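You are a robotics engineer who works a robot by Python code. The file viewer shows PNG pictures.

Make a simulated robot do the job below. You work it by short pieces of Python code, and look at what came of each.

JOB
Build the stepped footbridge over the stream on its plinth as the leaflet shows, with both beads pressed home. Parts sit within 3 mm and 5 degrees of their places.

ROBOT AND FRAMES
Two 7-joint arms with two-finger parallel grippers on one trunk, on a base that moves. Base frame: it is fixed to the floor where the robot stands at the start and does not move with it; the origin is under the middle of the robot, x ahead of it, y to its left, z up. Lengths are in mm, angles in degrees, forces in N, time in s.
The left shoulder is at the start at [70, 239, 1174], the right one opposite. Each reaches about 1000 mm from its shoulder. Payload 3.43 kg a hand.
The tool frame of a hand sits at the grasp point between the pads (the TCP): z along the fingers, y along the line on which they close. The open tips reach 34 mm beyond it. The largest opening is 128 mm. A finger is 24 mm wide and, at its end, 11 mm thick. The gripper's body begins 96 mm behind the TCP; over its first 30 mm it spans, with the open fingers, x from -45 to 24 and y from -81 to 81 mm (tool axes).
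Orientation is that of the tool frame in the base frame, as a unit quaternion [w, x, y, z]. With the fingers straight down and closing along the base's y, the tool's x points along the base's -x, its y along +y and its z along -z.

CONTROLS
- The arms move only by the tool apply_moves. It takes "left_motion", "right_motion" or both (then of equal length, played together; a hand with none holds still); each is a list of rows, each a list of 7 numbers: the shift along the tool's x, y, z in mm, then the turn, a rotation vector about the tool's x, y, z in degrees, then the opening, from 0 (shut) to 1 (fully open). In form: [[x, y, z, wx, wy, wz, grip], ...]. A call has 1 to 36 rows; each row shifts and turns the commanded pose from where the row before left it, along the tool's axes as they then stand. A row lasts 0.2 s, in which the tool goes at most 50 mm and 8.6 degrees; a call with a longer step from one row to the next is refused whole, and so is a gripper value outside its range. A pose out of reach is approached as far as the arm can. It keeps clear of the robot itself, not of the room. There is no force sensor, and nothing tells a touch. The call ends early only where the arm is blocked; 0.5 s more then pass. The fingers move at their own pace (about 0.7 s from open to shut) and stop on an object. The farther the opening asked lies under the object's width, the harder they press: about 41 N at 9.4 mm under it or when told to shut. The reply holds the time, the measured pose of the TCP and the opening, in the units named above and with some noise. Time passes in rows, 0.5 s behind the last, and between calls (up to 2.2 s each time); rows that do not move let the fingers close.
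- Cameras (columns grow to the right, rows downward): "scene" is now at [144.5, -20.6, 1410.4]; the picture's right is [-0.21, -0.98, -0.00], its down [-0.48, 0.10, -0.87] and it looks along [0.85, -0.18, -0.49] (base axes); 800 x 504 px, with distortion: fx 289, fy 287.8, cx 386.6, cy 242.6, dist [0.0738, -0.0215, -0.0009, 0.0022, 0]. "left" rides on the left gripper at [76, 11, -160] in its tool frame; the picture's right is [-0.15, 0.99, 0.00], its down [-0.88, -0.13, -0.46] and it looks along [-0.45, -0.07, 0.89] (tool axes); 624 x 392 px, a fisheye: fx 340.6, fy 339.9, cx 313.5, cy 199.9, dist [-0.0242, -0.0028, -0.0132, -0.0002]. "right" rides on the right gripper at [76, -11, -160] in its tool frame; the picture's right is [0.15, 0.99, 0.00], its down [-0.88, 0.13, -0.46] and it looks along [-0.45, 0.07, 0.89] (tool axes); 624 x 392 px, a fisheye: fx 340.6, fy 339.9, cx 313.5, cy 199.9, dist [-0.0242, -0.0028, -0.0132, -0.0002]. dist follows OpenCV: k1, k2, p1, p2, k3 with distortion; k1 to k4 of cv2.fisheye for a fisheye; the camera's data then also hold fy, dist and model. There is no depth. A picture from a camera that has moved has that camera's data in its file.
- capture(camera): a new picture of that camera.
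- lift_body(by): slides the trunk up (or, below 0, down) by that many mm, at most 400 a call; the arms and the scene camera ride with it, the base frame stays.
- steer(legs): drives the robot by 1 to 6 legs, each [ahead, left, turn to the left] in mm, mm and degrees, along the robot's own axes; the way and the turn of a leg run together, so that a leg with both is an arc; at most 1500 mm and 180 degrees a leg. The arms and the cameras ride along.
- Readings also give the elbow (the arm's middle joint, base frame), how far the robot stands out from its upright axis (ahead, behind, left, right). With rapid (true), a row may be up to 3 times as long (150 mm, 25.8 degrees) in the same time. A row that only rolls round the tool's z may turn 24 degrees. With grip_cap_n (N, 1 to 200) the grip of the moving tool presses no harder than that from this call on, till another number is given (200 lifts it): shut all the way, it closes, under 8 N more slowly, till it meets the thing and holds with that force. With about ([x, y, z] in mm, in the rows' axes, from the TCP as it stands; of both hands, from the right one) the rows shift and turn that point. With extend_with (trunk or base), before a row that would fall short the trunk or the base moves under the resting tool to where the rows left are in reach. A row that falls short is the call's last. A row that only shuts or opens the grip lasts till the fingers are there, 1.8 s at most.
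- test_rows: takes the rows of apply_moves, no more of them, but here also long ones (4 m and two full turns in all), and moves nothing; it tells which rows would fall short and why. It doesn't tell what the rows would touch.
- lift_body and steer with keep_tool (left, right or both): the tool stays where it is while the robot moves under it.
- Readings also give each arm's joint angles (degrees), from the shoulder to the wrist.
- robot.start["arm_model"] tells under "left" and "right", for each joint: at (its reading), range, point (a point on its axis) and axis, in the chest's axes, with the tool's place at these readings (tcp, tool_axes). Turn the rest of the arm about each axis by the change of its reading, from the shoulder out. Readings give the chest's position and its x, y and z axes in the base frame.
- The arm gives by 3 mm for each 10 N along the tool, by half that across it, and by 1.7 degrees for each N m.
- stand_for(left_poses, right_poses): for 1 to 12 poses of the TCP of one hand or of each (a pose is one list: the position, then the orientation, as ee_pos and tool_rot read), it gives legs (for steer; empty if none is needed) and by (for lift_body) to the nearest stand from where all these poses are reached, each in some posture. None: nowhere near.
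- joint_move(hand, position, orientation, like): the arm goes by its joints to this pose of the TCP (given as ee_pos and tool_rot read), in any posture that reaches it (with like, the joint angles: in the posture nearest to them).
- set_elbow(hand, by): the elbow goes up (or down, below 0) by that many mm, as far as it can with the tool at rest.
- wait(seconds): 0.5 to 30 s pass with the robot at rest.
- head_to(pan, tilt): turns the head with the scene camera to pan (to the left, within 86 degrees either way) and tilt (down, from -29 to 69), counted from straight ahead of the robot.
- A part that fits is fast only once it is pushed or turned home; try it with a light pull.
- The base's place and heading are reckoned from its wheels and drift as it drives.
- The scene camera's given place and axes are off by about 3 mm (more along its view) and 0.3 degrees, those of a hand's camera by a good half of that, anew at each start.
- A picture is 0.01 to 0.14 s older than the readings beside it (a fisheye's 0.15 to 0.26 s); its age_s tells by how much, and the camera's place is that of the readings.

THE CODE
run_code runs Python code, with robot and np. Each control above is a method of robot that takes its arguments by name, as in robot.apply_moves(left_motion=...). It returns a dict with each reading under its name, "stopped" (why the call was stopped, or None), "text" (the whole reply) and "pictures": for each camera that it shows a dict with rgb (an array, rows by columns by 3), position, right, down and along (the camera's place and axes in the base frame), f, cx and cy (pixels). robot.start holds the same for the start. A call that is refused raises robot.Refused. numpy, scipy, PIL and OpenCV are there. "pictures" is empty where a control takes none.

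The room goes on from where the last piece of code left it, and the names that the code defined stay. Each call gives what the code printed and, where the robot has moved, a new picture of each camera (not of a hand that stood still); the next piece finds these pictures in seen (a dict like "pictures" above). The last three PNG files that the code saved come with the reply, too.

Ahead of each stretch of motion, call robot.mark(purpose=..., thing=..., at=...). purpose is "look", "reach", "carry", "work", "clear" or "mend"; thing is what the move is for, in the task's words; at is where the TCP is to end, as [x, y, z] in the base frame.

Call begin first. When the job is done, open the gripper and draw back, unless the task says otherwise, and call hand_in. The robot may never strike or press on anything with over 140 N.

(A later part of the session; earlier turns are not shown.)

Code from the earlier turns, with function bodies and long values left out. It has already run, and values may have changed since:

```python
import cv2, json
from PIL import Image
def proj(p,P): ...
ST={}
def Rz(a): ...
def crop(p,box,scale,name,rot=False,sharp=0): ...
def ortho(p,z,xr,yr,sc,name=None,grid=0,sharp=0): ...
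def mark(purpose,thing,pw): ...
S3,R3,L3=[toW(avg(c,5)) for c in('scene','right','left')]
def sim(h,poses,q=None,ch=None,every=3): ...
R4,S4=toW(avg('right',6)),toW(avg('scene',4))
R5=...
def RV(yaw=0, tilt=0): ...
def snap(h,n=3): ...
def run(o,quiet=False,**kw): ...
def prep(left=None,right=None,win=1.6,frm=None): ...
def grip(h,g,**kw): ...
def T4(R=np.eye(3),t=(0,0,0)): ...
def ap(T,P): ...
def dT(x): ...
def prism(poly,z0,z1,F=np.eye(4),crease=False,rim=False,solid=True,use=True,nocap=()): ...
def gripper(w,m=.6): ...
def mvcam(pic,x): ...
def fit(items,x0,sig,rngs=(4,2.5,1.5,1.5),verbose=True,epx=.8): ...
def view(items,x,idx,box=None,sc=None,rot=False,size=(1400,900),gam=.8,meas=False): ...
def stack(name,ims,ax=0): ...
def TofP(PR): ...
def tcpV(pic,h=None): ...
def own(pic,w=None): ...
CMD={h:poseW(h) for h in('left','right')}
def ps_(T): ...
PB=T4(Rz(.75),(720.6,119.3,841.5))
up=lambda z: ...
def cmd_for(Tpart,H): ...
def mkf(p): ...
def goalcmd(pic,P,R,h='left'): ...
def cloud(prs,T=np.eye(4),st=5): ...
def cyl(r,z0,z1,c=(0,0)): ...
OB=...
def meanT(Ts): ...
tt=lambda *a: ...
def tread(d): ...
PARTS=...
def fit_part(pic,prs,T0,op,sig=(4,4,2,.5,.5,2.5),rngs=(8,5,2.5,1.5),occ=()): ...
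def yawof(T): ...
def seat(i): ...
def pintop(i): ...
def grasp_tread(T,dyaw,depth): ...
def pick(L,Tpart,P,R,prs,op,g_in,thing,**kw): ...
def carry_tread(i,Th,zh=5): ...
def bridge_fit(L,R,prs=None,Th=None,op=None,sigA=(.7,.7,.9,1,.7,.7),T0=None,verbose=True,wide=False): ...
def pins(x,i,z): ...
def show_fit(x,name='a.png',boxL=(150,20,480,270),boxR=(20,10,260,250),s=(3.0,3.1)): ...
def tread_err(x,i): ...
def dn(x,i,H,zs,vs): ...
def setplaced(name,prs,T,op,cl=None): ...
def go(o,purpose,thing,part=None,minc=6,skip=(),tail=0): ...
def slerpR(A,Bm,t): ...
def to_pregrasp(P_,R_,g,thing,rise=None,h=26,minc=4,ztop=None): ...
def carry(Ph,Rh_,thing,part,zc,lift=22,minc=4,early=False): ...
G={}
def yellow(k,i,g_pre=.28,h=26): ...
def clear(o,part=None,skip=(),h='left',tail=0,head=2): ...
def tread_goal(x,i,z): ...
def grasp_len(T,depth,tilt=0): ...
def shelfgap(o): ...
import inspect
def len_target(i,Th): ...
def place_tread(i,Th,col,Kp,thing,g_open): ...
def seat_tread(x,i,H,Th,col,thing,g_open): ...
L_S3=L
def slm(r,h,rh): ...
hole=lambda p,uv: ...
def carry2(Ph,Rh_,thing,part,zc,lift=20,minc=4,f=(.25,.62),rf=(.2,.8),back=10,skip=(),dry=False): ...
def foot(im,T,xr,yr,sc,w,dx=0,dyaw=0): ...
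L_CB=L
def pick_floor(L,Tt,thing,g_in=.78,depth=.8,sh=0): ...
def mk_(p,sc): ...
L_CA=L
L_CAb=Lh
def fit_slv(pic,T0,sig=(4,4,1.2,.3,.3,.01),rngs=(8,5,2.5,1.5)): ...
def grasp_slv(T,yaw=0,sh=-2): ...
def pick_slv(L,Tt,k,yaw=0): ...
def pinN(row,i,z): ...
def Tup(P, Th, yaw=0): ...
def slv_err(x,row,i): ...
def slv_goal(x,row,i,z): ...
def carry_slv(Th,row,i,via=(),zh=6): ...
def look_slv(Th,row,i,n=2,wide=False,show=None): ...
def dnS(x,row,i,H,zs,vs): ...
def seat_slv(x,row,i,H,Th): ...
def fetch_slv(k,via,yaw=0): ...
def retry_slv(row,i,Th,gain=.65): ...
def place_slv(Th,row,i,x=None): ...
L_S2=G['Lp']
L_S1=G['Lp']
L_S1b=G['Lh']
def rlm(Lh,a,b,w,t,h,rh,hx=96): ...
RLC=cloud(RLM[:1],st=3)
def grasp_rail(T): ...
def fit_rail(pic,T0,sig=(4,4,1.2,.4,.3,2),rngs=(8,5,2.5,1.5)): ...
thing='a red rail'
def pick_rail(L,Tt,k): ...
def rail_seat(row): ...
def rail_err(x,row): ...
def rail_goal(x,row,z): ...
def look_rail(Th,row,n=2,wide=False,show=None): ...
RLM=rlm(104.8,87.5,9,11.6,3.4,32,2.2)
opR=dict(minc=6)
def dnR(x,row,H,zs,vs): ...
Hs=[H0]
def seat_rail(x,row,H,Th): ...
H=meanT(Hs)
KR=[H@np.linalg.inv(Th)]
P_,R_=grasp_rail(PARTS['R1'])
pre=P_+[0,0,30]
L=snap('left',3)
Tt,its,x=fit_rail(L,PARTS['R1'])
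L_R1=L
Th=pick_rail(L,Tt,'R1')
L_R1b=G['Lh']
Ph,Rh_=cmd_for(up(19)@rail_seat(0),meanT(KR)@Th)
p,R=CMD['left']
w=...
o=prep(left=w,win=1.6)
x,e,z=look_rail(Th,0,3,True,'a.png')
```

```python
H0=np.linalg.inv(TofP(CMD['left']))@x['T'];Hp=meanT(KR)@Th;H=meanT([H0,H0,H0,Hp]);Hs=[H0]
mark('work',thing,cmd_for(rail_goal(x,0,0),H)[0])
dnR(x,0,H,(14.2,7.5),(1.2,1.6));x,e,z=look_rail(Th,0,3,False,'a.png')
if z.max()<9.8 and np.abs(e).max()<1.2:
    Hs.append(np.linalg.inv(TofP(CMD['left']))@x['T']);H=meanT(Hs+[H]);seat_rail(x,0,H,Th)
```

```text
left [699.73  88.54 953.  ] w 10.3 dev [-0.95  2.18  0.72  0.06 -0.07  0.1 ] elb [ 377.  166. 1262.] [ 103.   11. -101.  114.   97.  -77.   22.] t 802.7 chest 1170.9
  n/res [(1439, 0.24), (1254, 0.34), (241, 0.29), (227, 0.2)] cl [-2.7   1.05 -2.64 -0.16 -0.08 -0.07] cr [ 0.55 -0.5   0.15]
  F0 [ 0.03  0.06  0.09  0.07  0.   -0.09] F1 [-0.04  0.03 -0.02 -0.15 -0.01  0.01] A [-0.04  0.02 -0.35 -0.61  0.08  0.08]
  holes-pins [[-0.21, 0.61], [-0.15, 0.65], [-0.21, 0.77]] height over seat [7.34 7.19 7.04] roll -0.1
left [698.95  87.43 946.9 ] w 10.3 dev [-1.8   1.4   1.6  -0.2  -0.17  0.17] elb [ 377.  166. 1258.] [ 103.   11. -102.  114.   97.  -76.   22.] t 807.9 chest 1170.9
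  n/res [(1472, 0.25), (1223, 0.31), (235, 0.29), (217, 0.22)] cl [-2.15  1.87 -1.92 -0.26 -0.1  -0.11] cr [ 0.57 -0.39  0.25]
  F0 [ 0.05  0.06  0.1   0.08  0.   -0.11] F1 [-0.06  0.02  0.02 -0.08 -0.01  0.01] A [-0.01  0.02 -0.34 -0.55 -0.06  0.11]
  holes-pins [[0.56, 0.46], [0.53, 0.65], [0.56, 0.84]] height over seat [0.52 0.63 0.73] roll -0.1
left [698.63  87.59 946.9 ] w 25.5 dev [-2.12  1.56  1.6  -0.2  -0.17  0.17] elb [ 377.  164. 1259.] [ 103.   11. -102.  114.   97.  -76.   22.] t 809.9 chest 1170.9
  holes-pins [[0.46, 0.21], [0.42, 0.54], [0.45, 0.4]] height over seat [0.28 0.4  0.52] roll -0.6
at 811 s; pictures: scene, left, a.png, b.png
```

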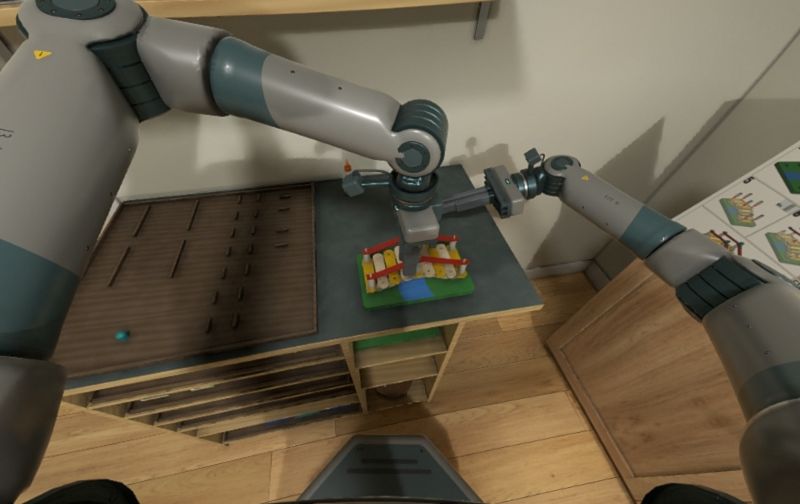

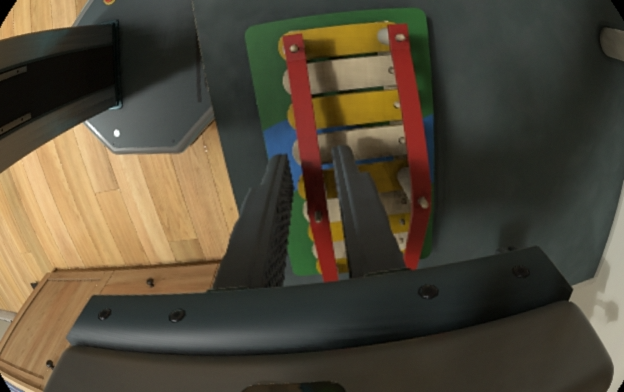

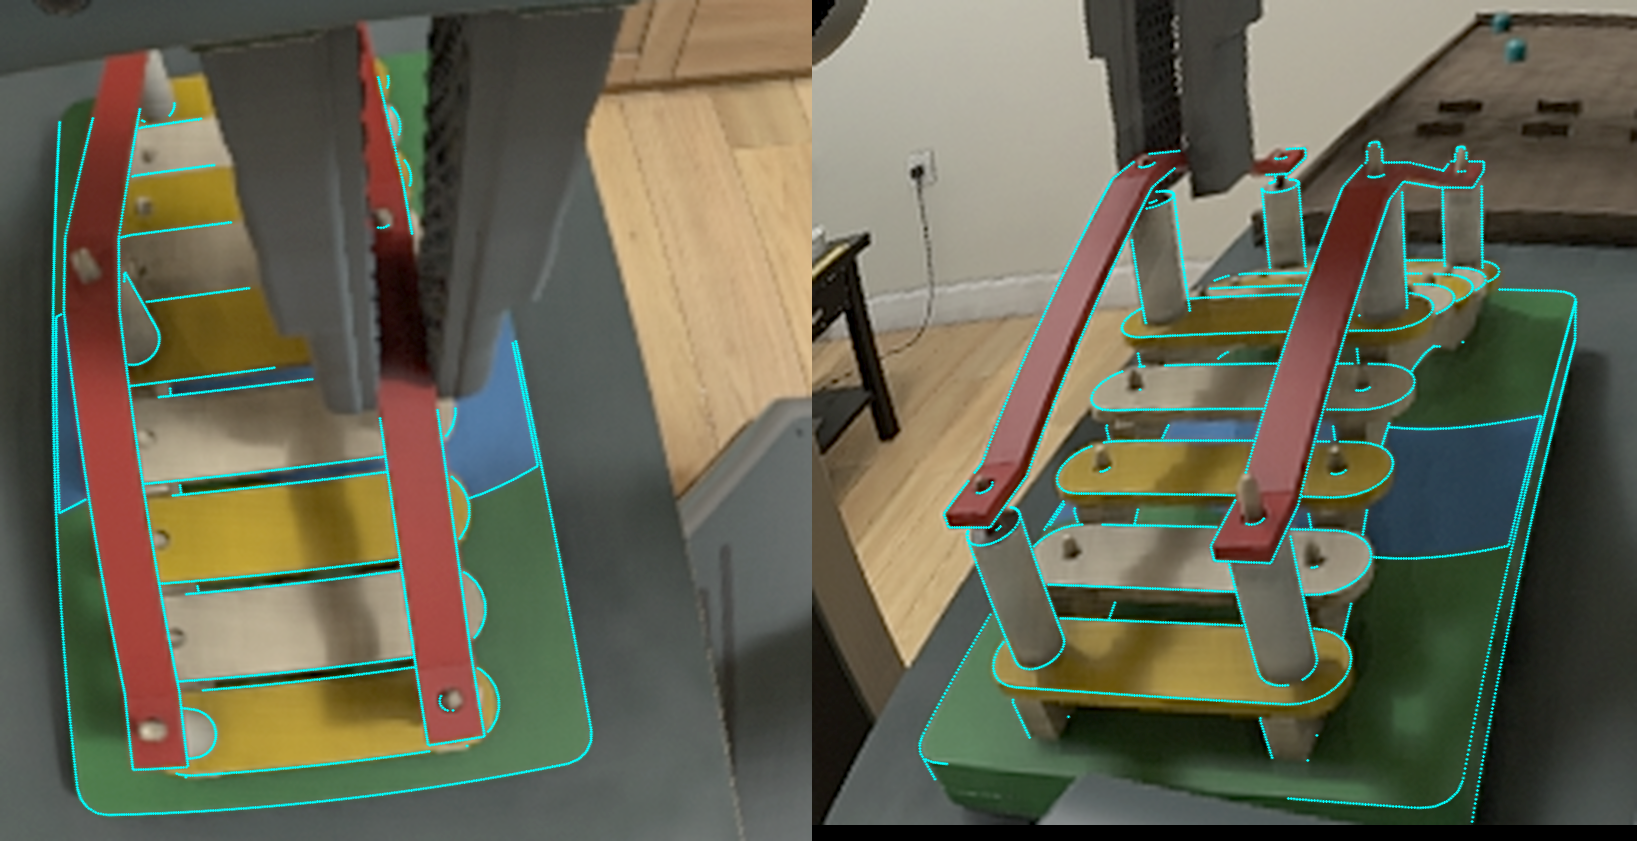

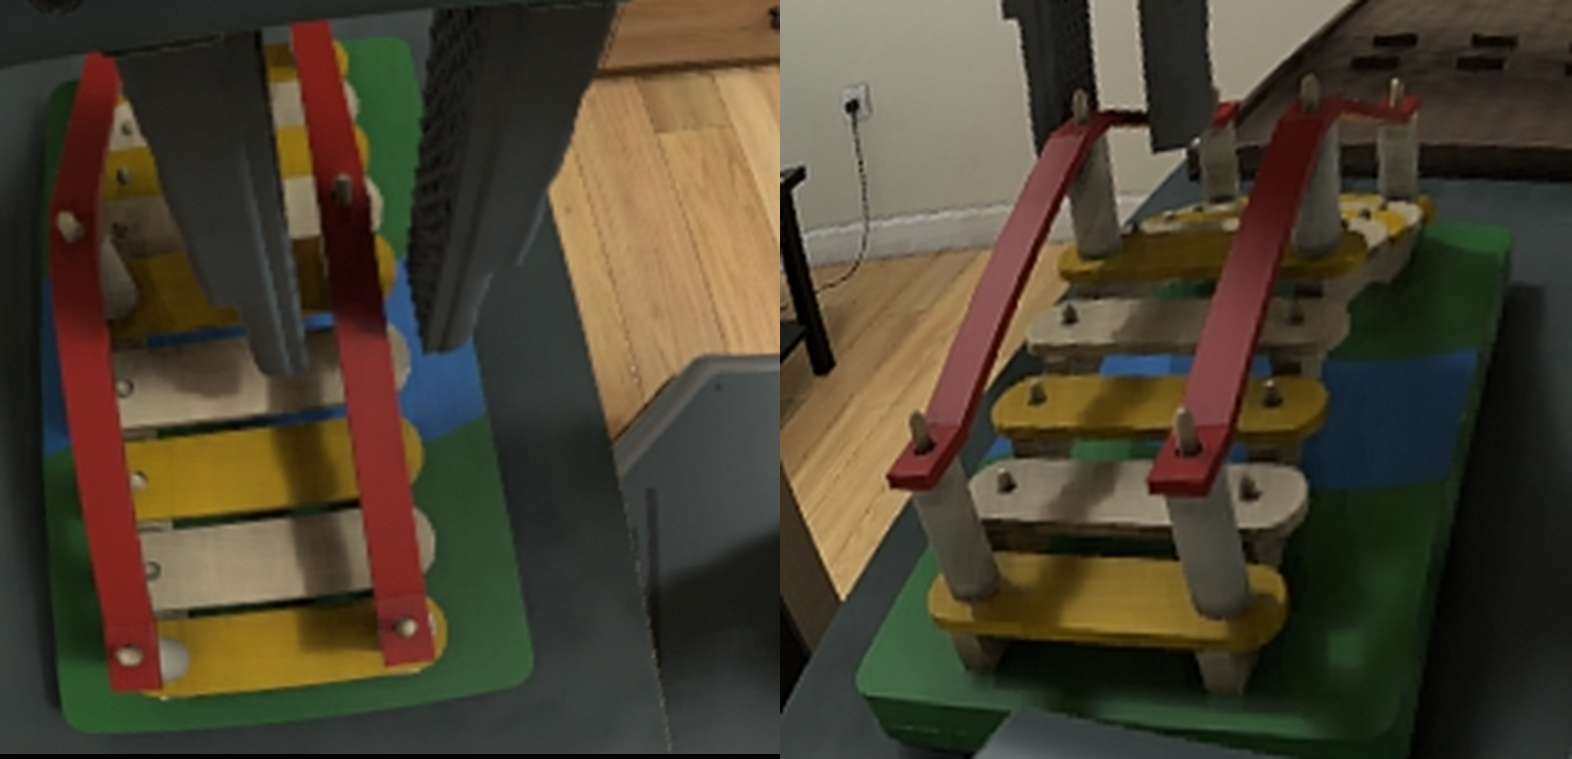

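```python
ims=[]
for p_,c in((L_R1b,(41,45)),(L_R1,(41,45)),(L_S1b,(41,45)),(L_S2,(41,45)),(L_S2,(154,78)),(L_CAb,(154,78)),(L_CAb,(41,45)),(L_CB,(154,78)),(L_S1,(154,78)),(L_S3,(154,78))):
    uv=proj(p_,np.array([*c,835.]));print(np.round(uv),np.round(p_['position']))
    if 20<uv[0]<604 and 20<uv[1]<372: ims.append(crop(p_,(uv[0]-22,uv[1]-22,uv[0]+22,uv[1]+22),9,None,False,.3))
stack('a.png',[stack(None,ims[:4],1) if False else np.hstack([cv2.resize(i_,(396,396)) for i_ in ims[:4]]),np.hstack([cv2.resize(i_,(396,396)) for i_ in ims[4:8]])],0)
print(R4['position'],R5['position']);stack('b.png',[R4['rgb'],R5['rgb'],R3['rgb']],1)
```

```text
[203.  64.] [  38.  112. 1041.]
[219.  60.] [  38.  110. 1069.]
[400. 147.] [  86.  -31. 1042.]
[461. 124.] [ 141.  -27. 1067.]
[318. 183.] [ 141.  -27. 1067.]
[291.  69.] [ 141.   61. 1022.]
[488.  29.] [ 141.   61. 1022.]
[567.  -8.] [ 353.   17. 1049.]
[247. 196.] [  86.  -28. 1067.]
[194. -71.] [ 252.  143. 1053.]
[1113.32  291.96 1222.2 ] [ 858.46  291.59 1215.6 ]
at 811 s; pictures: a.png, b.png
```

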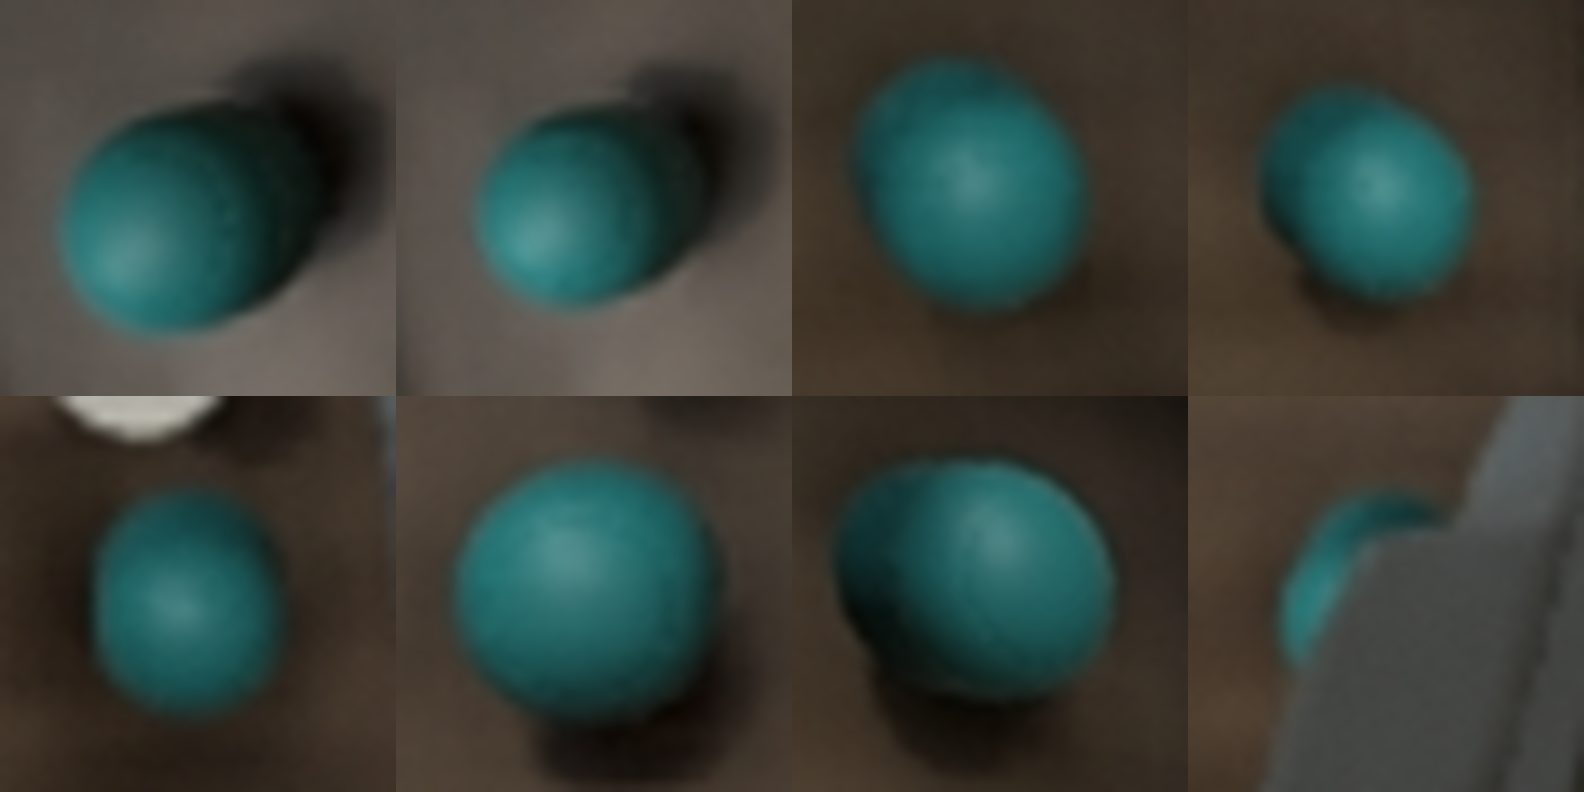

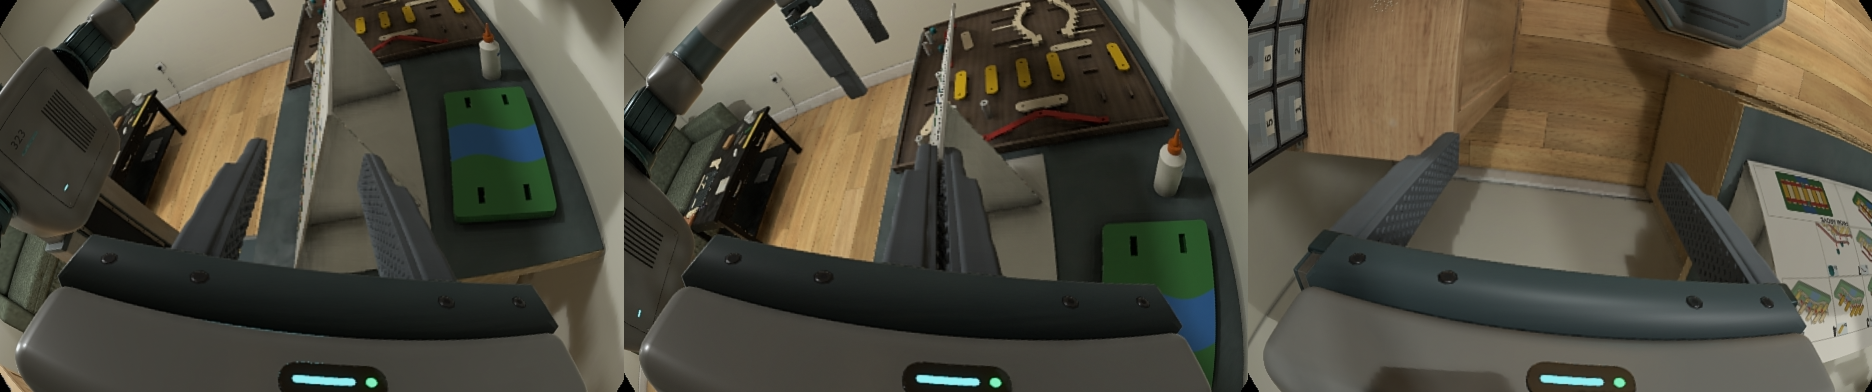

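```python
def bead_sil(cam,T,r=7.5,h1=10,k=7.5):
    c=ap(np.linalg.inv(T),cam['position']);m=np.array([0,0,h1]);d=(m-c)/np.linalg.norm(m-c)
    e1=np.array([0,0,1.])-d[2]*d;e1/=np.linalg.norm(e1);e2=np.cross(d,e1);P=[]
    for th in np.radians(np.linspace(-90,90,15)):
        n=np.cos(th)*e1+np.sin(th)*e2;s=np.array([r,r,k]);P.append(m+s*s*n/np.linalg.norm(s*n))
    f=np.r_[e1[:2],0];f/=np.linalg.norm(f)
    for th in np.radians(np.linspace(90,270,15)): P.append(r*(np.cos(th)*f+np.sin(th)*e2))
    P=np.array(P);Q=c+(P-c)*(((m-c)@d)/((P-c)@d))[:,None]-m
    return [prism(np.c_[Q@e1,Q@e2],-.01,.01,F=T4(np.c_[e1,e2,d],m))]
opB=dict(score=(-1,.6,.6),minc=5)
x0=dict(sh=np.array([7.5,10,7.5]),B1=np.array([154.5,78,826.8]),B2=np.array([41,45,826.8]));sg=dict(sh=[1,3,2],B1=[3,3,.7],B2=[3,3,.7]);its=[]
lst=[(L_R1b,'B2'),(L_R1,'B2'),(L_S1b,'B2'),(L_S2,'B2'),(L_S2,'B1'),(L_CAb,'B1'),(L_CAb,'B2'),(L_CA,'B1'),(L_CA,'B2')];ids={}
for p_,k in lst:
    j=ids.setdefault(id(p_),'c%d'%len(ids));x0[j]=np.zeros(6);sg[j]=[1.5,1.5,1.2,.1,.1,.1]
    its.append(lambda x,p_=p_,k=k,j=j:(mvcam(p_,x[j]),bead_sil(mvcam(p_,x[j]),tt(*x[k]),*x['sh']),tt(*x[k]),[own(mvcam(p_,x[j]))],opB))
x=fit(its,x0,sg,rngs=(6,4,2.5,1.5,1.5));print(x['sh'],x['sd']['sh'],x['B1'],x['B2'])
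ims=[]
for j,(p_,k) in enumerate(lst[:8]):
    uv=np.round(proj(p_,x[k]+[0,0,8])).astype(int);ims.append(cv2.resize(view(its,x,[j],box=(uv[0]-22,uv[1]-22,uv[0]+22,uv[1]+22),sc=9),(396,396)))
Image.fromarray(np.vstack([np.hstack(ims[:4]),np.hstack(ims[4:])])).save('a.png')
```

```text
edges [(41, -0.02, 0.06), (40, -0.16, 0.23), (64, 0.1, 0.21), (62, -0.04, 0.18), (64, 0.01, 0.2), (60, -0.04, 0.22), (58, 0.08, 0.24), (58, -0.06, 0.23), (56, 0.06, 0.17)]
[ 7.47 10.12  7.49] [0.08 0.89 1.53] [155.41  77.71 826.69] [ 41.94  43.59 826.88]
at 811 s; pictures: a.png
```

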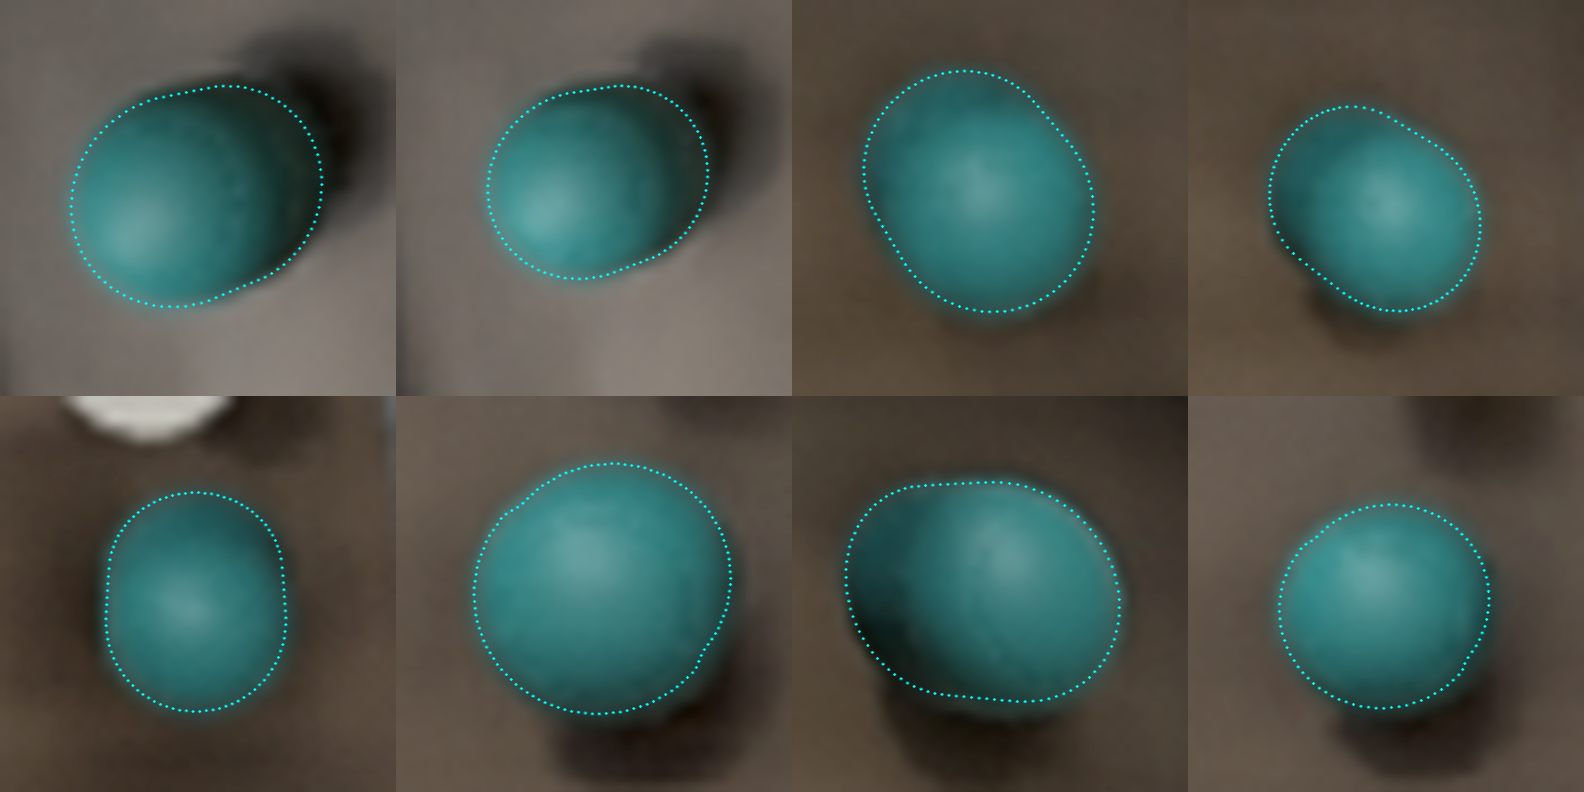

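```python
PARTS['B1']=tt(155,77.7,826.8);PARTS['B2']=tt(41.7,44,826.8);xb=x
xr,yr=(0,90),(0,80)
pp=[mvcam(p_,xb[ids[id(p_)]]) for p_ in (L_R1b,L_S1b,L_S2)]
rows_=[]
for z_ in(826.8,838):
    ims=[]
    for p_ in pp:
        im=ortho(p_,z_,xr,yr,6,grid=10,sharp=.5);im=(255*(im/255.)**.7).astype(np.uint8);cv2.circle(im,(int(41.94*6),int((80-43.59)*6)),45,(255,255,0),1);ims.append(im)
    rows_.append(np.hstack(ims))
Image.fromarray(np.vstack(rows_)).save('a.png')
print([(np.round(p['poly'].min(0),1),np.round(p['poly'].max(0),1),p['z0'],p['z1']) for p in gripper(20,0)])
```

```text
[(array([-25., -77.]), array([25., 77.]), -142, -95), (array([-46., -22.]), array([-24.,  22.]), -135, -95), (array([-42. , -39.9]), array([42. , 39.9]), -280, -140), (array([-12. , -21.8]), array([ 12. , -10.3]), -2, 34), (array([-12. , -27.8]), array([ 12. , -10.3]), -96, 1), (array([-12. ,  10.3]), array([12. , 21.8]), -2, 34), (array([-12. ,  10.3]), array([12. , 27.8]), -96, 1)]
at 811 s; pictures: a.png
```

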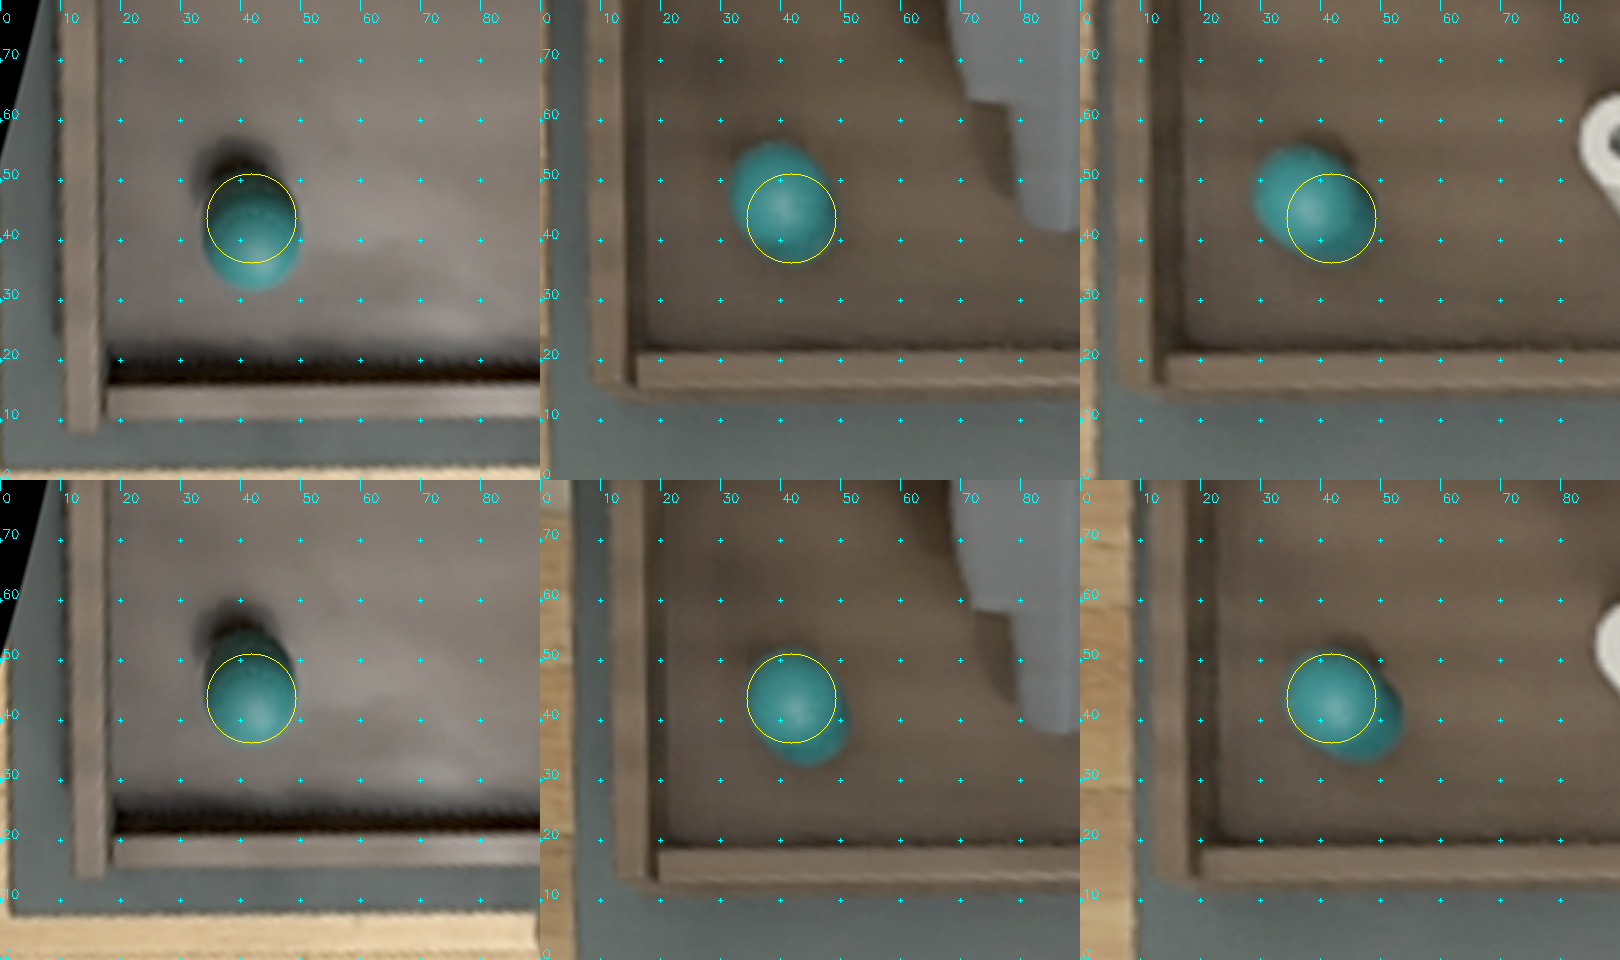

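```python
BDM=[cyl(7.5,0,13)];BDC=np.vstack([cloud([cyl(7.5,0,10)],st=3),cloud([cyl(5,13,15.5)],st=3),[[0,0,17.5]]])
for k in('B1','B2'): OB[k]=ap(PARTS[k],BDC)
def fit_bead(pic,T0,sig=(4,4,1.,.01,.01,.01),rngs=(8,5,2.5,1.5)):
    its=[lambda x:(pic,bead_sil(pic,T0@dT(x['A'])),T0@dT(x['A']),[own(pic)],opB)]
    x=fit(its,dict(A=np.zeros(6)),dict(A=sig),rngs=rngs);return T0@dT(x['A']),its,x
def grasp_bead(T,sh=-1.5):
    R=RV(-89.3,0);return T[:3,3]+[0,0,35.2]+R[:,0]*sh,R
thing='a bead'
P_,R_=grasp_bead(PARTS['B1']);pre=P_+[0,0,28];p,R=CMD['left'];print(P_)
w=[dict(p=p+[0,0,16],v=18),dict(p=(680,88,978),v=32),dict(p=(590,96,970)),dict(p=(360,112,930),R=R_),dict(p=(175,83,906),R=R_,g=.22),dict(p=pre,v=18)]
o=prep(left=w,win=1.6);sim('left',o['left'][0]);go(o,'reach',thing,minc=4)
L=snap('left',3);Tt,its,x=fit_bead(L,PARTS['B1']);print('  found',ps_(Tt),x['sd'])
Image.fromarray(view(its,x,[0],box=(260,100,360,200),sc=7,rot=True)).save('a.png')
```

```text
[156.5   77.72 862.  ]
0 [701.  86. 945.] q [ 102.   11. -102.  113.   97.  -77.   21.] e 0.0 elb [ 380.  165. 1256.] wr [ 700.   83. 1181.]
3 [664.  89. 975.] q [ 105.   16. -100.  117.   99.  -78.   20.] e 0.0 elb [ 339.  161. 1275.] wr [ 663.   86. 1211.]
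6 [541.  99. 961.] q [ 105.   34. -104.  129.   96.  -78.   14.] e 0.0 elb [ 210.  137. 1262.] wr [ 540.   97. 1197.]
9 [414. 108. 939.] q [ 105.   54. -108.  134.   92.  -80.   -0.] e 0.0 elb [  83.   68. 1234.] wr [ 414.  107. 1175.]
12 [289. 101. 921.] q [ 106.   74. -111.  135.   89.  -83.  -19.] e 0.0 elb [ -14.  -43. 1201.] wr [ 289.  101. 1157.]
15 [175.  82. 903.] q [ 107.   91. -113.  131.   86.  -86.  -40.] e 0.0 elb [ -60. -159. 1165.] wr [ 175.   82. 1139.]
17 [156.  78. 890.] q [ 106.   94. -114.  130.   84.  -85.  -43.] e 0.0 elb [ -64. -177. 1159.] wr [ 157.   78. 1126.]
  clear {'archF': (14.8, 1, 'hand'), 's00': (9.4, 1, 'hand'), 'B1': (17.2, 16, 'hand'), 'r0': (5.9, 1, 'hand')} zmin 856
  arm-shelf 123 end q [ 106.   94. -114.  130.   84.  -85.  -43.]
17 rows: every row is in reach
left [156.55  77.25 889.4 ] w 28.1 dev [ 0.05 -0.46 -0.6   0.13 -0.22 -0.01] elb [ -64. -180. 1157.] [ 102.   94. -109.  130.   85.  -85.  -43.] t 819.2 chest 1167.3
  edges [(48, 0.15, 0.26)]
  found [154.24  77.47 826.85  -0.     0.     0.  ] {'A': array([0.5 , 0.26, 0.99, 0.01, 0.01, 0.01])}
at 820 s; pictures: scene, left, a.png
```

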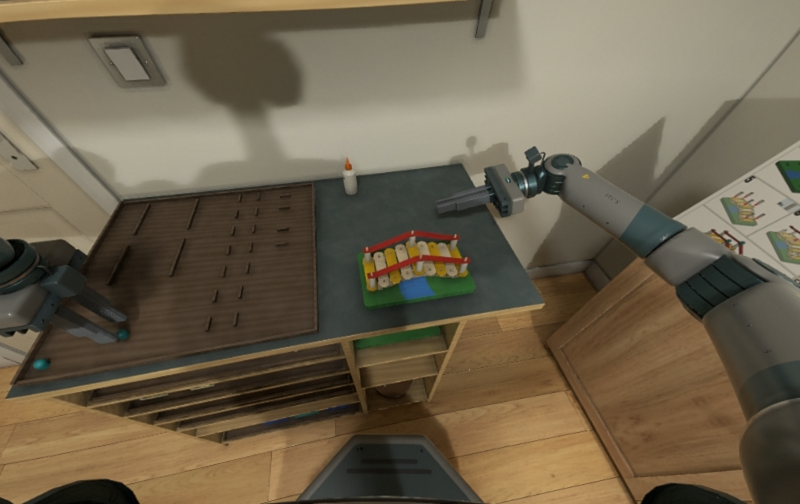

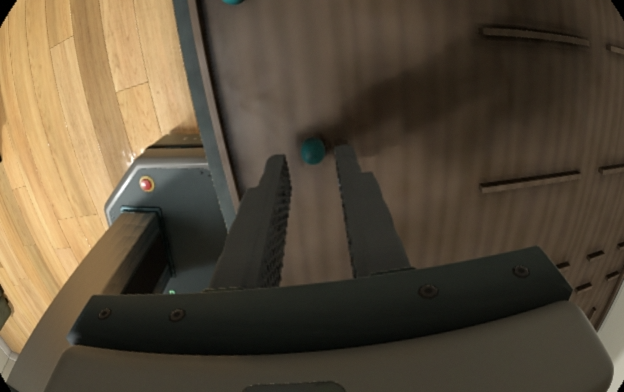

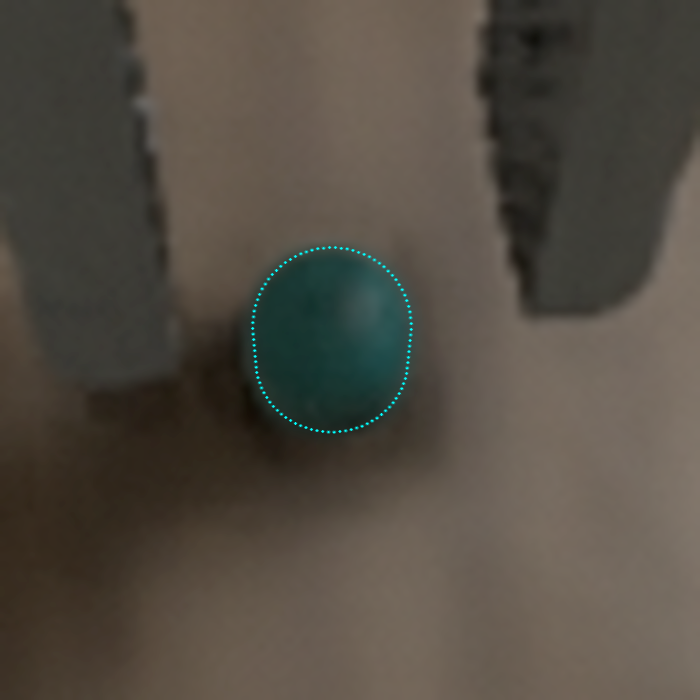

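```python
def pick_bead(L,Tt,k,g_in=.17,bias=(0,0,0)):
    P_,R_=grasp_bead(Tt);g=goalcmd(L,P_+bias,R_);mark('reach',thing,g[0]);p=CMD['left'][0]
    run(prep(left=[dict(p=np.r_[g[0][:2],p[2]-(p[2]-g[0][2])*.3],R=g[1],v=10,g=g_in),dict(p=g[0]+[0,0,4],v=7),dict(p=g[0],v=4)],win=1))
    L1=snap('left',3);T1,its,x=fit_bead(L1,Tt,(2,2,.8,.01,.01,.01),(5,2.5,1.5));Tr=np.linalg.inv(TofP(tcpV(L1)))@T1;print('  bead in tool',Tr[:3,3])
    if np.abs(Tr[:3,3]-[1.5,0,35.2]).max()>3.2: raise RuntimeError('not centred')
    grip('left',0);OB.pop(k,None)
    L2_=snap('left',3);Tr[1,3]=0;Tg,its,x=fit_bead(L2_,TofP(tcpV(L2_))@Tr,(1,.5,.5,.01,.01,.01),(3,2,1.5))
    Th=np.linalg.inv(TofP(tcpV(L2_)))@Tg;print('  held',Th[:3,3],x['sd']['A']);G.update(Th=Th,Lh=L2_,its=its,xh=x)
    if not 11.5<ST['left_width']<16: raise RuntimeError('grip odd')
    return Th
Tt[:3,3]+=(Tt[:3,3]-L['position'])*(-.8/(L['position'][2]-Tt[2,3]))
Th=pick_bead(L,Tt,'B1')
Image.fromarray(view(G['its'],G['xh'],[0],box=(270,120,360,220),sc=8,rot=True,gam=.6)).save('a.png')
```

```text
left [156.21  77.62 863.8 ] w 22.1 dev [ 0.85 -0.53 -0.18  0.04 -0.19  0.1 ] elb [ -62. -179. 1155.] [  99.   94. -111.  130.   82.  -81.  -43.] t 822.1 chest 1167.3
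  edges [0]
  bead in tool [ 3.59 -1.15 35.61]
left [156.24  78.12 863.  ] w 14.5 dev [ 0.89 -0.02 -0.98  0.15 -0.18  0.1 ] elb [ -62. -179. 1155.] [  99.   94. -111.  130.   82.  -81.  -43.] t 823.7 chest 1167.3
  edges [0]
  held [ 3.59 -0.   35.61] [1.   0.5  0.5  0.01 0.01 0.01]
at 825 s; pictures: scene, left, a.png
```

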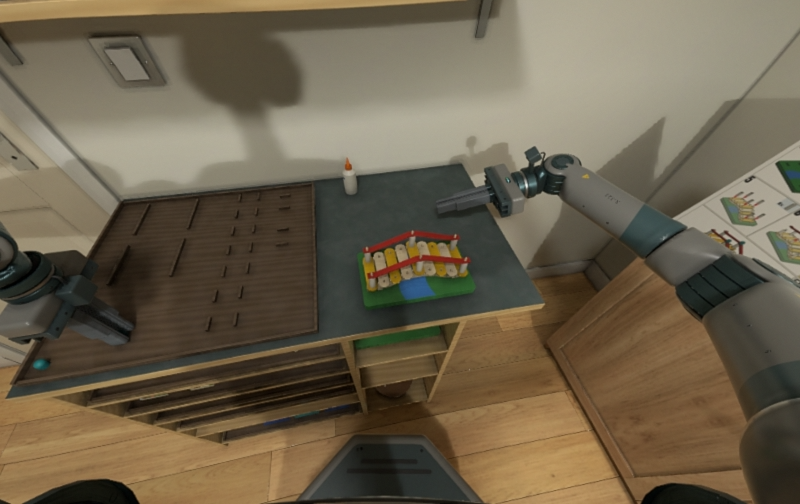

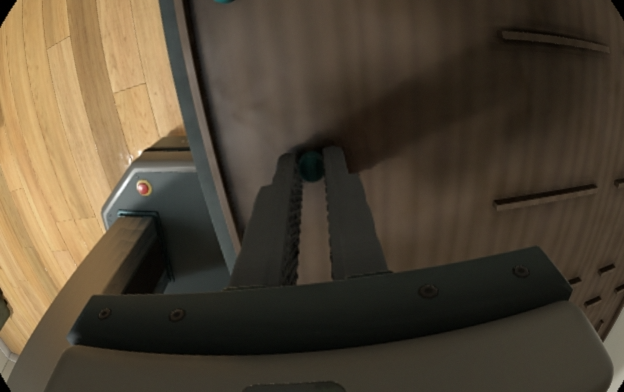

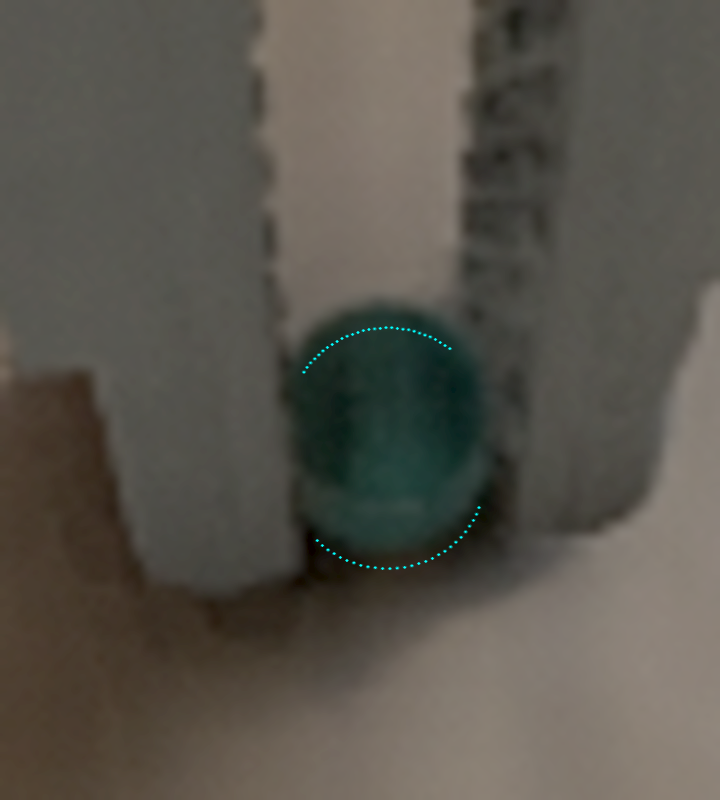

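```python
Lh=G['Lh']
for sc_,mc in(((-1,.6,.6),1.5),((-1,.8,.3),1.5),((-1,.5,.3),1.5)):
    opB=dict(score=sc_,minc=mc);Tg,its,x=fit_bead(Lh,TofP(tcpV(Lh))@Th,(2.5,.5,.3,.01,.01,.01),(5,3,2,1.5));print((np.linalg.inv(TofP(tcpV(Lh)))@Tg)[:3,3])
opB=dict(score=(-1,.6,.6),minc=1.5);Tg,its,x=fit_bead(Lh,TofP(tcpV(Lh))@Th,(2.5,.5,.3,.01,.01,.01),(5,3,2,1.5));Th=np.linalg.inv(TofP(tcpV(Lh)))@Tg
Image.fromarray(view(its,x,[0],box=(280,130,350,200),sc=8,rot=True,gam=.6)).save('b.png')
src=inspect.getsource(bridge_fit).replace('def bridge_fit','def bead_fit').replace("return c,objs[i][0],objs[i][1](x),Lazy(occ),objs[i][2]","return c,(bead_sil(c,objs[i][1](x)) if objs[i][0] is BDM else objs[i][0]),objs[i][1](x),Lazy(occ),objs[i][2]");exec(src)
ZB=42.  # rail top over the middle step
def bead_err(x,row):
    T=x['T'];z=T[2,3]-PB[2,3]-44-ZB;e=(T[:3,3]-pins(x,0,50)[row])[:2];print('  foot-pin',e,'over rail %.2f'%z,'sd',x['sd']['A'][:3]);return e,z
def bead_goal(x,row,z): return T4(Rz(yawof(x['T'])),np.r_[pins(x,0,50)[row][:2],PB[2,3]+44+ZB+z])
def show_bead(x,name):
    n=len(x['its']);R=G['R'];uv=np.round(proj(R,x['T'][:3,3])).astype(int)
    stack(name,[view(x['its'],x,range(0,n,2),box=(250,100,380,230),sc=6,rot=True,gam=.7),view(x['its'],x,range(1,n,2),box=(uv[0]-40,max(0,uv[1]-45),uv[0]+40,max(0,uv[1]-45)+85),sc=9.2,gam=.7)],1)
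def look_bead(Th,row,n=3,wide=False,show=None,sigA=(.7,.4,1.,.01,.01,.01)):
    L,R=snap('left',n),snap('right',n);x=bead_fit(L,R,BDM,Th,opB,sigA=sigA,wide=wide);e,z=bead_err(x,row);G.update(x=x,L=L,R=R)
    if show: show_bead(x,show)
    return x,e,z
def carry_bead(Th,row,via):
    Ph,Rh_=cmd_for(Tup(pinN(row,0,57),Th,-89.3),meanT(KR)@Th);p,R=CMD['left'];print(Ph)
    w=[dict(p=p+[0,0,14],v=12)]+[dict(p=v_) for v_ in via];w[-1].update(R=Rh_,v=36);w+=[dict(p=Ph+[0,0,6],v=18),dict(p=Ph,v=7)]
    go(prep(left=w,win=1.6),'carry',thing,ap(Th,BDC),4)
carry_bead(Th,1,[(180,88,905),(380,128,935),(600,148,985),(706,151,994)])
x,e,z=look_bead(Th,1,3,True,'a.png')
```

```text
edges [(27, -0.12, 0.31)]
[ 2.1  -0.02 35.6 ]
  edges [(33, 0.11, 0.29)]
[ 2.07 -0.02 35.6 ]
  edges [(28, 0.21, 0.33)]
[ 1.55 -0.05 35.6 ]
  edges [(27, -0.12, 0.31)]
[725.74 150.36 978.38]
  clear {'archB': (7.8, 18, 'part'), 's10': (18.4, 18, 'part'), 'r1': (14.6, 18, 'part')} zmin 839
  arm-shelf 124 end q [102.   9. -98. 100. 100. -82.   9.]
19 rows: every row is in reach
left [725.32 151.72 978.6 ] w 14.5 dev [-0.43  1.37  0.22  0.03  0.2  -0.22] elb [ 391.  160. 1277.] [ 105.   10. -101.  101.  102.  -79.    9.] t 832.5 chest 1168.2
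  n/res [(1611, 0.25), (1537, 0.29), (33, 0.91), (21, 1.64)] cl [-2.65  1.1  -2.92 -0.1  -0.1  -0.05] cr [ 0.26 -0.7  -1.06]
  F0 [ 0.08  0.03  0.1  -0.03 -0.01 -0.11] F1 [-0.05 -0.03  0.03  0.01 -0.01  0.02] A [ 0.11  0.01  0.87 -0.    0.   -0.  ]
  foot-pin [0.81 1.03] over rail 13.34 sd [0.33 0.32 0.66]
at 834 s; pictures: scene, left, b.png, a.png
```

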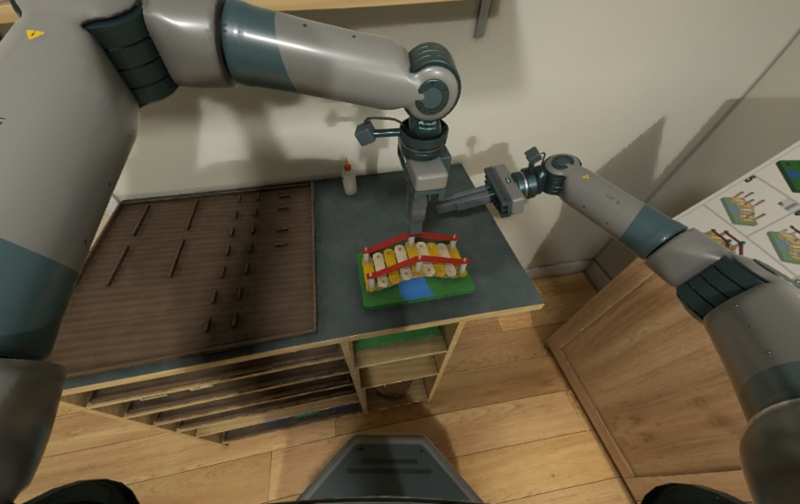

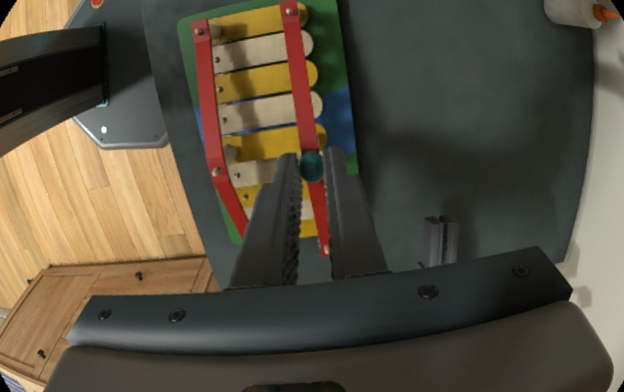

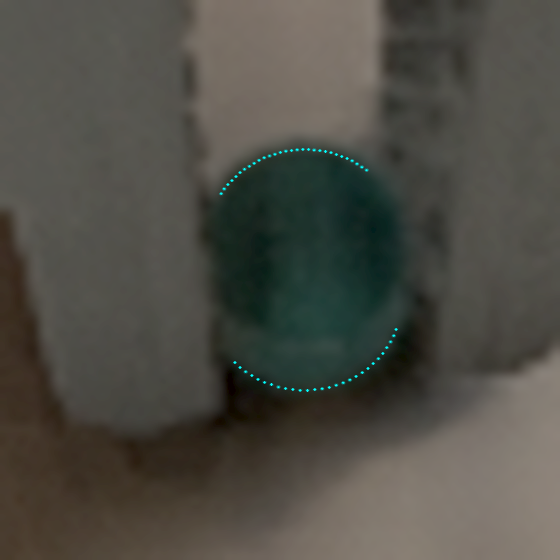

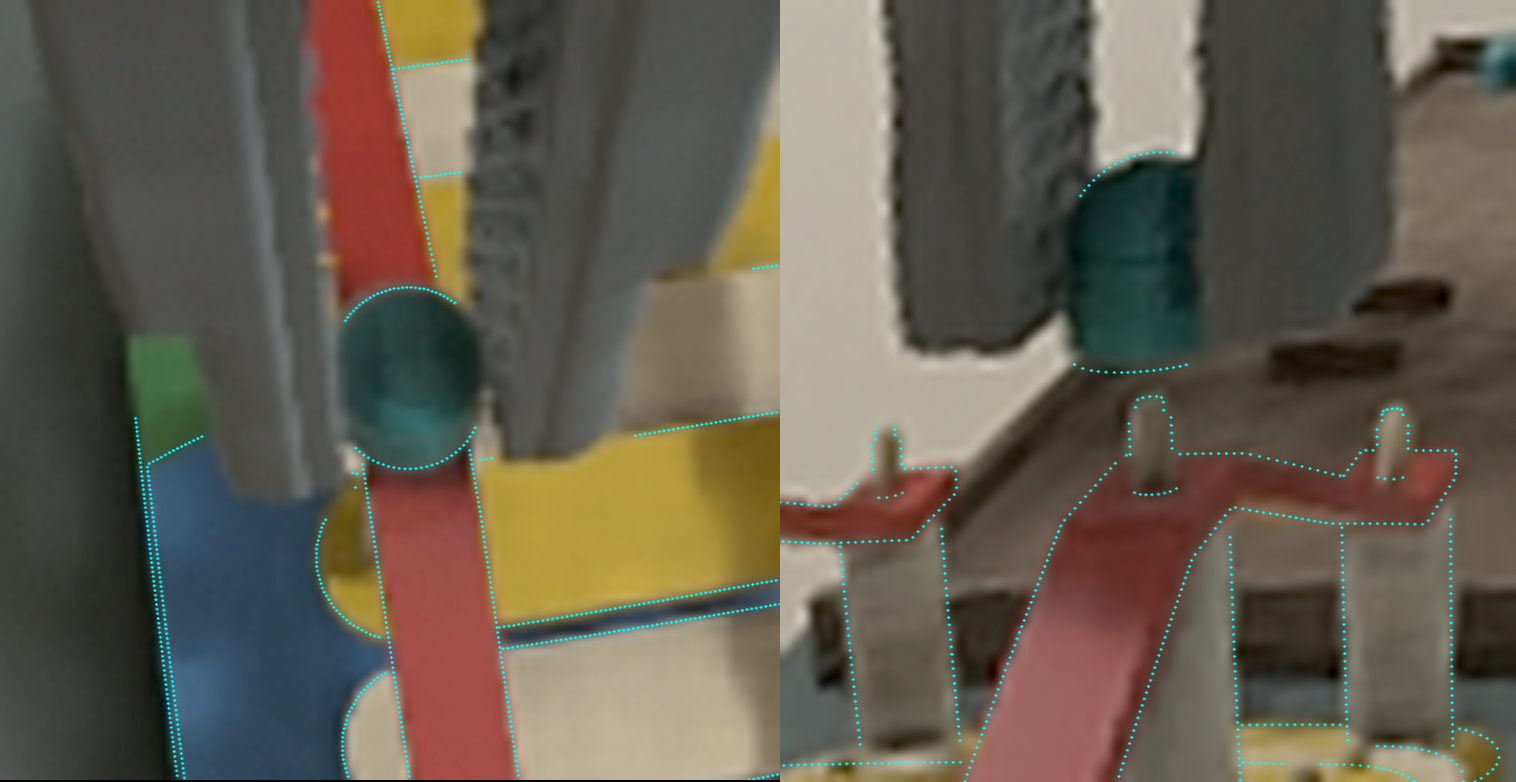

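```python
L,R=G['L'],G['R']
for h1 in(10,9):
  bead_sil.__defaults__=(7.5,h1,7.5)
  for op_ in(dict(minc=6),dict(score=(-1,0,0),minc=5),dict(score=(-1,.6,.6),minc=3)):
    x=bead_fit(L,R,BDM,Th,op_,sigA=(.9,.4,1.2,.01,.01,.01),verbose=False);print(h1,op_,x['A'][:3],[(len(a),round(float(np.median(a)),2),round(float(np.std(a)),2)) for a in x['r'][-2:]]);bead_err(x,1)
x=bead_fit(L,R,BDM,Th,dict(score=(-1,0,0),minc=5),sigA=(.9,.4,1.2,.01,.01,.01),verbose=False);show_bead(x,'a.png')
```

```text
10 {'minc': 6} [ 0.01 -0.07  0.66] [(34, 0.2, 0.24), (20, -0.07, 0.5)]
  foot-pin [0.72 0.96] over rail 13.10 sd [0.2  0.2  0.31]
10 {'score': (-1, 0, 0), 'minc': 5} [ 0.11 -0.08  0.64] [(31, 0.01, 0.58), (17, 0.03, 0.51)]
  foot-pin [0.82 0.95] over rail 13.07 sd [0.19 0.19 0.31]
10 {'score': (-1, 0.6, 0.6), 'minc': 3} [0.02 0.01 1.4 ] [(33, 0.44, 0.61), (18, -0.14, 0.71)]
  foot-pin [0.71 1.05] over rail 13.85 sd [0.28 0.3  0.45]
9 {'minc': 6} [-0.19 -0.03  1.55] [(34, 0.47, 0.26), (21, 0.06, 0.28)]
  foot-pin [0.52 1.  ] over rail 14.00 sd [0.23 0.21 0.31]
9 {'score': (-1, 0, 0), 'minc': 5} [ 0.1  -0.07  1.61] [(30, 0.08, 0.43), (20, 0.03, 0.6)]
  foot-pin [0.8  0.97] over rail 14.05 sd [0.2 0.2 0.3]
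9 {'score': (-1, 0.6, 0.6), 'minc': 3} [-0.01  0.03  0.7 ] [(30, 0.24, 0.97), (20, -0.95, 0.3)]
  foot-pin [0.7  1.09] over rail 13.11 sd [0.31 0.32 0.65]
at 834 s; pictures: a.png
```

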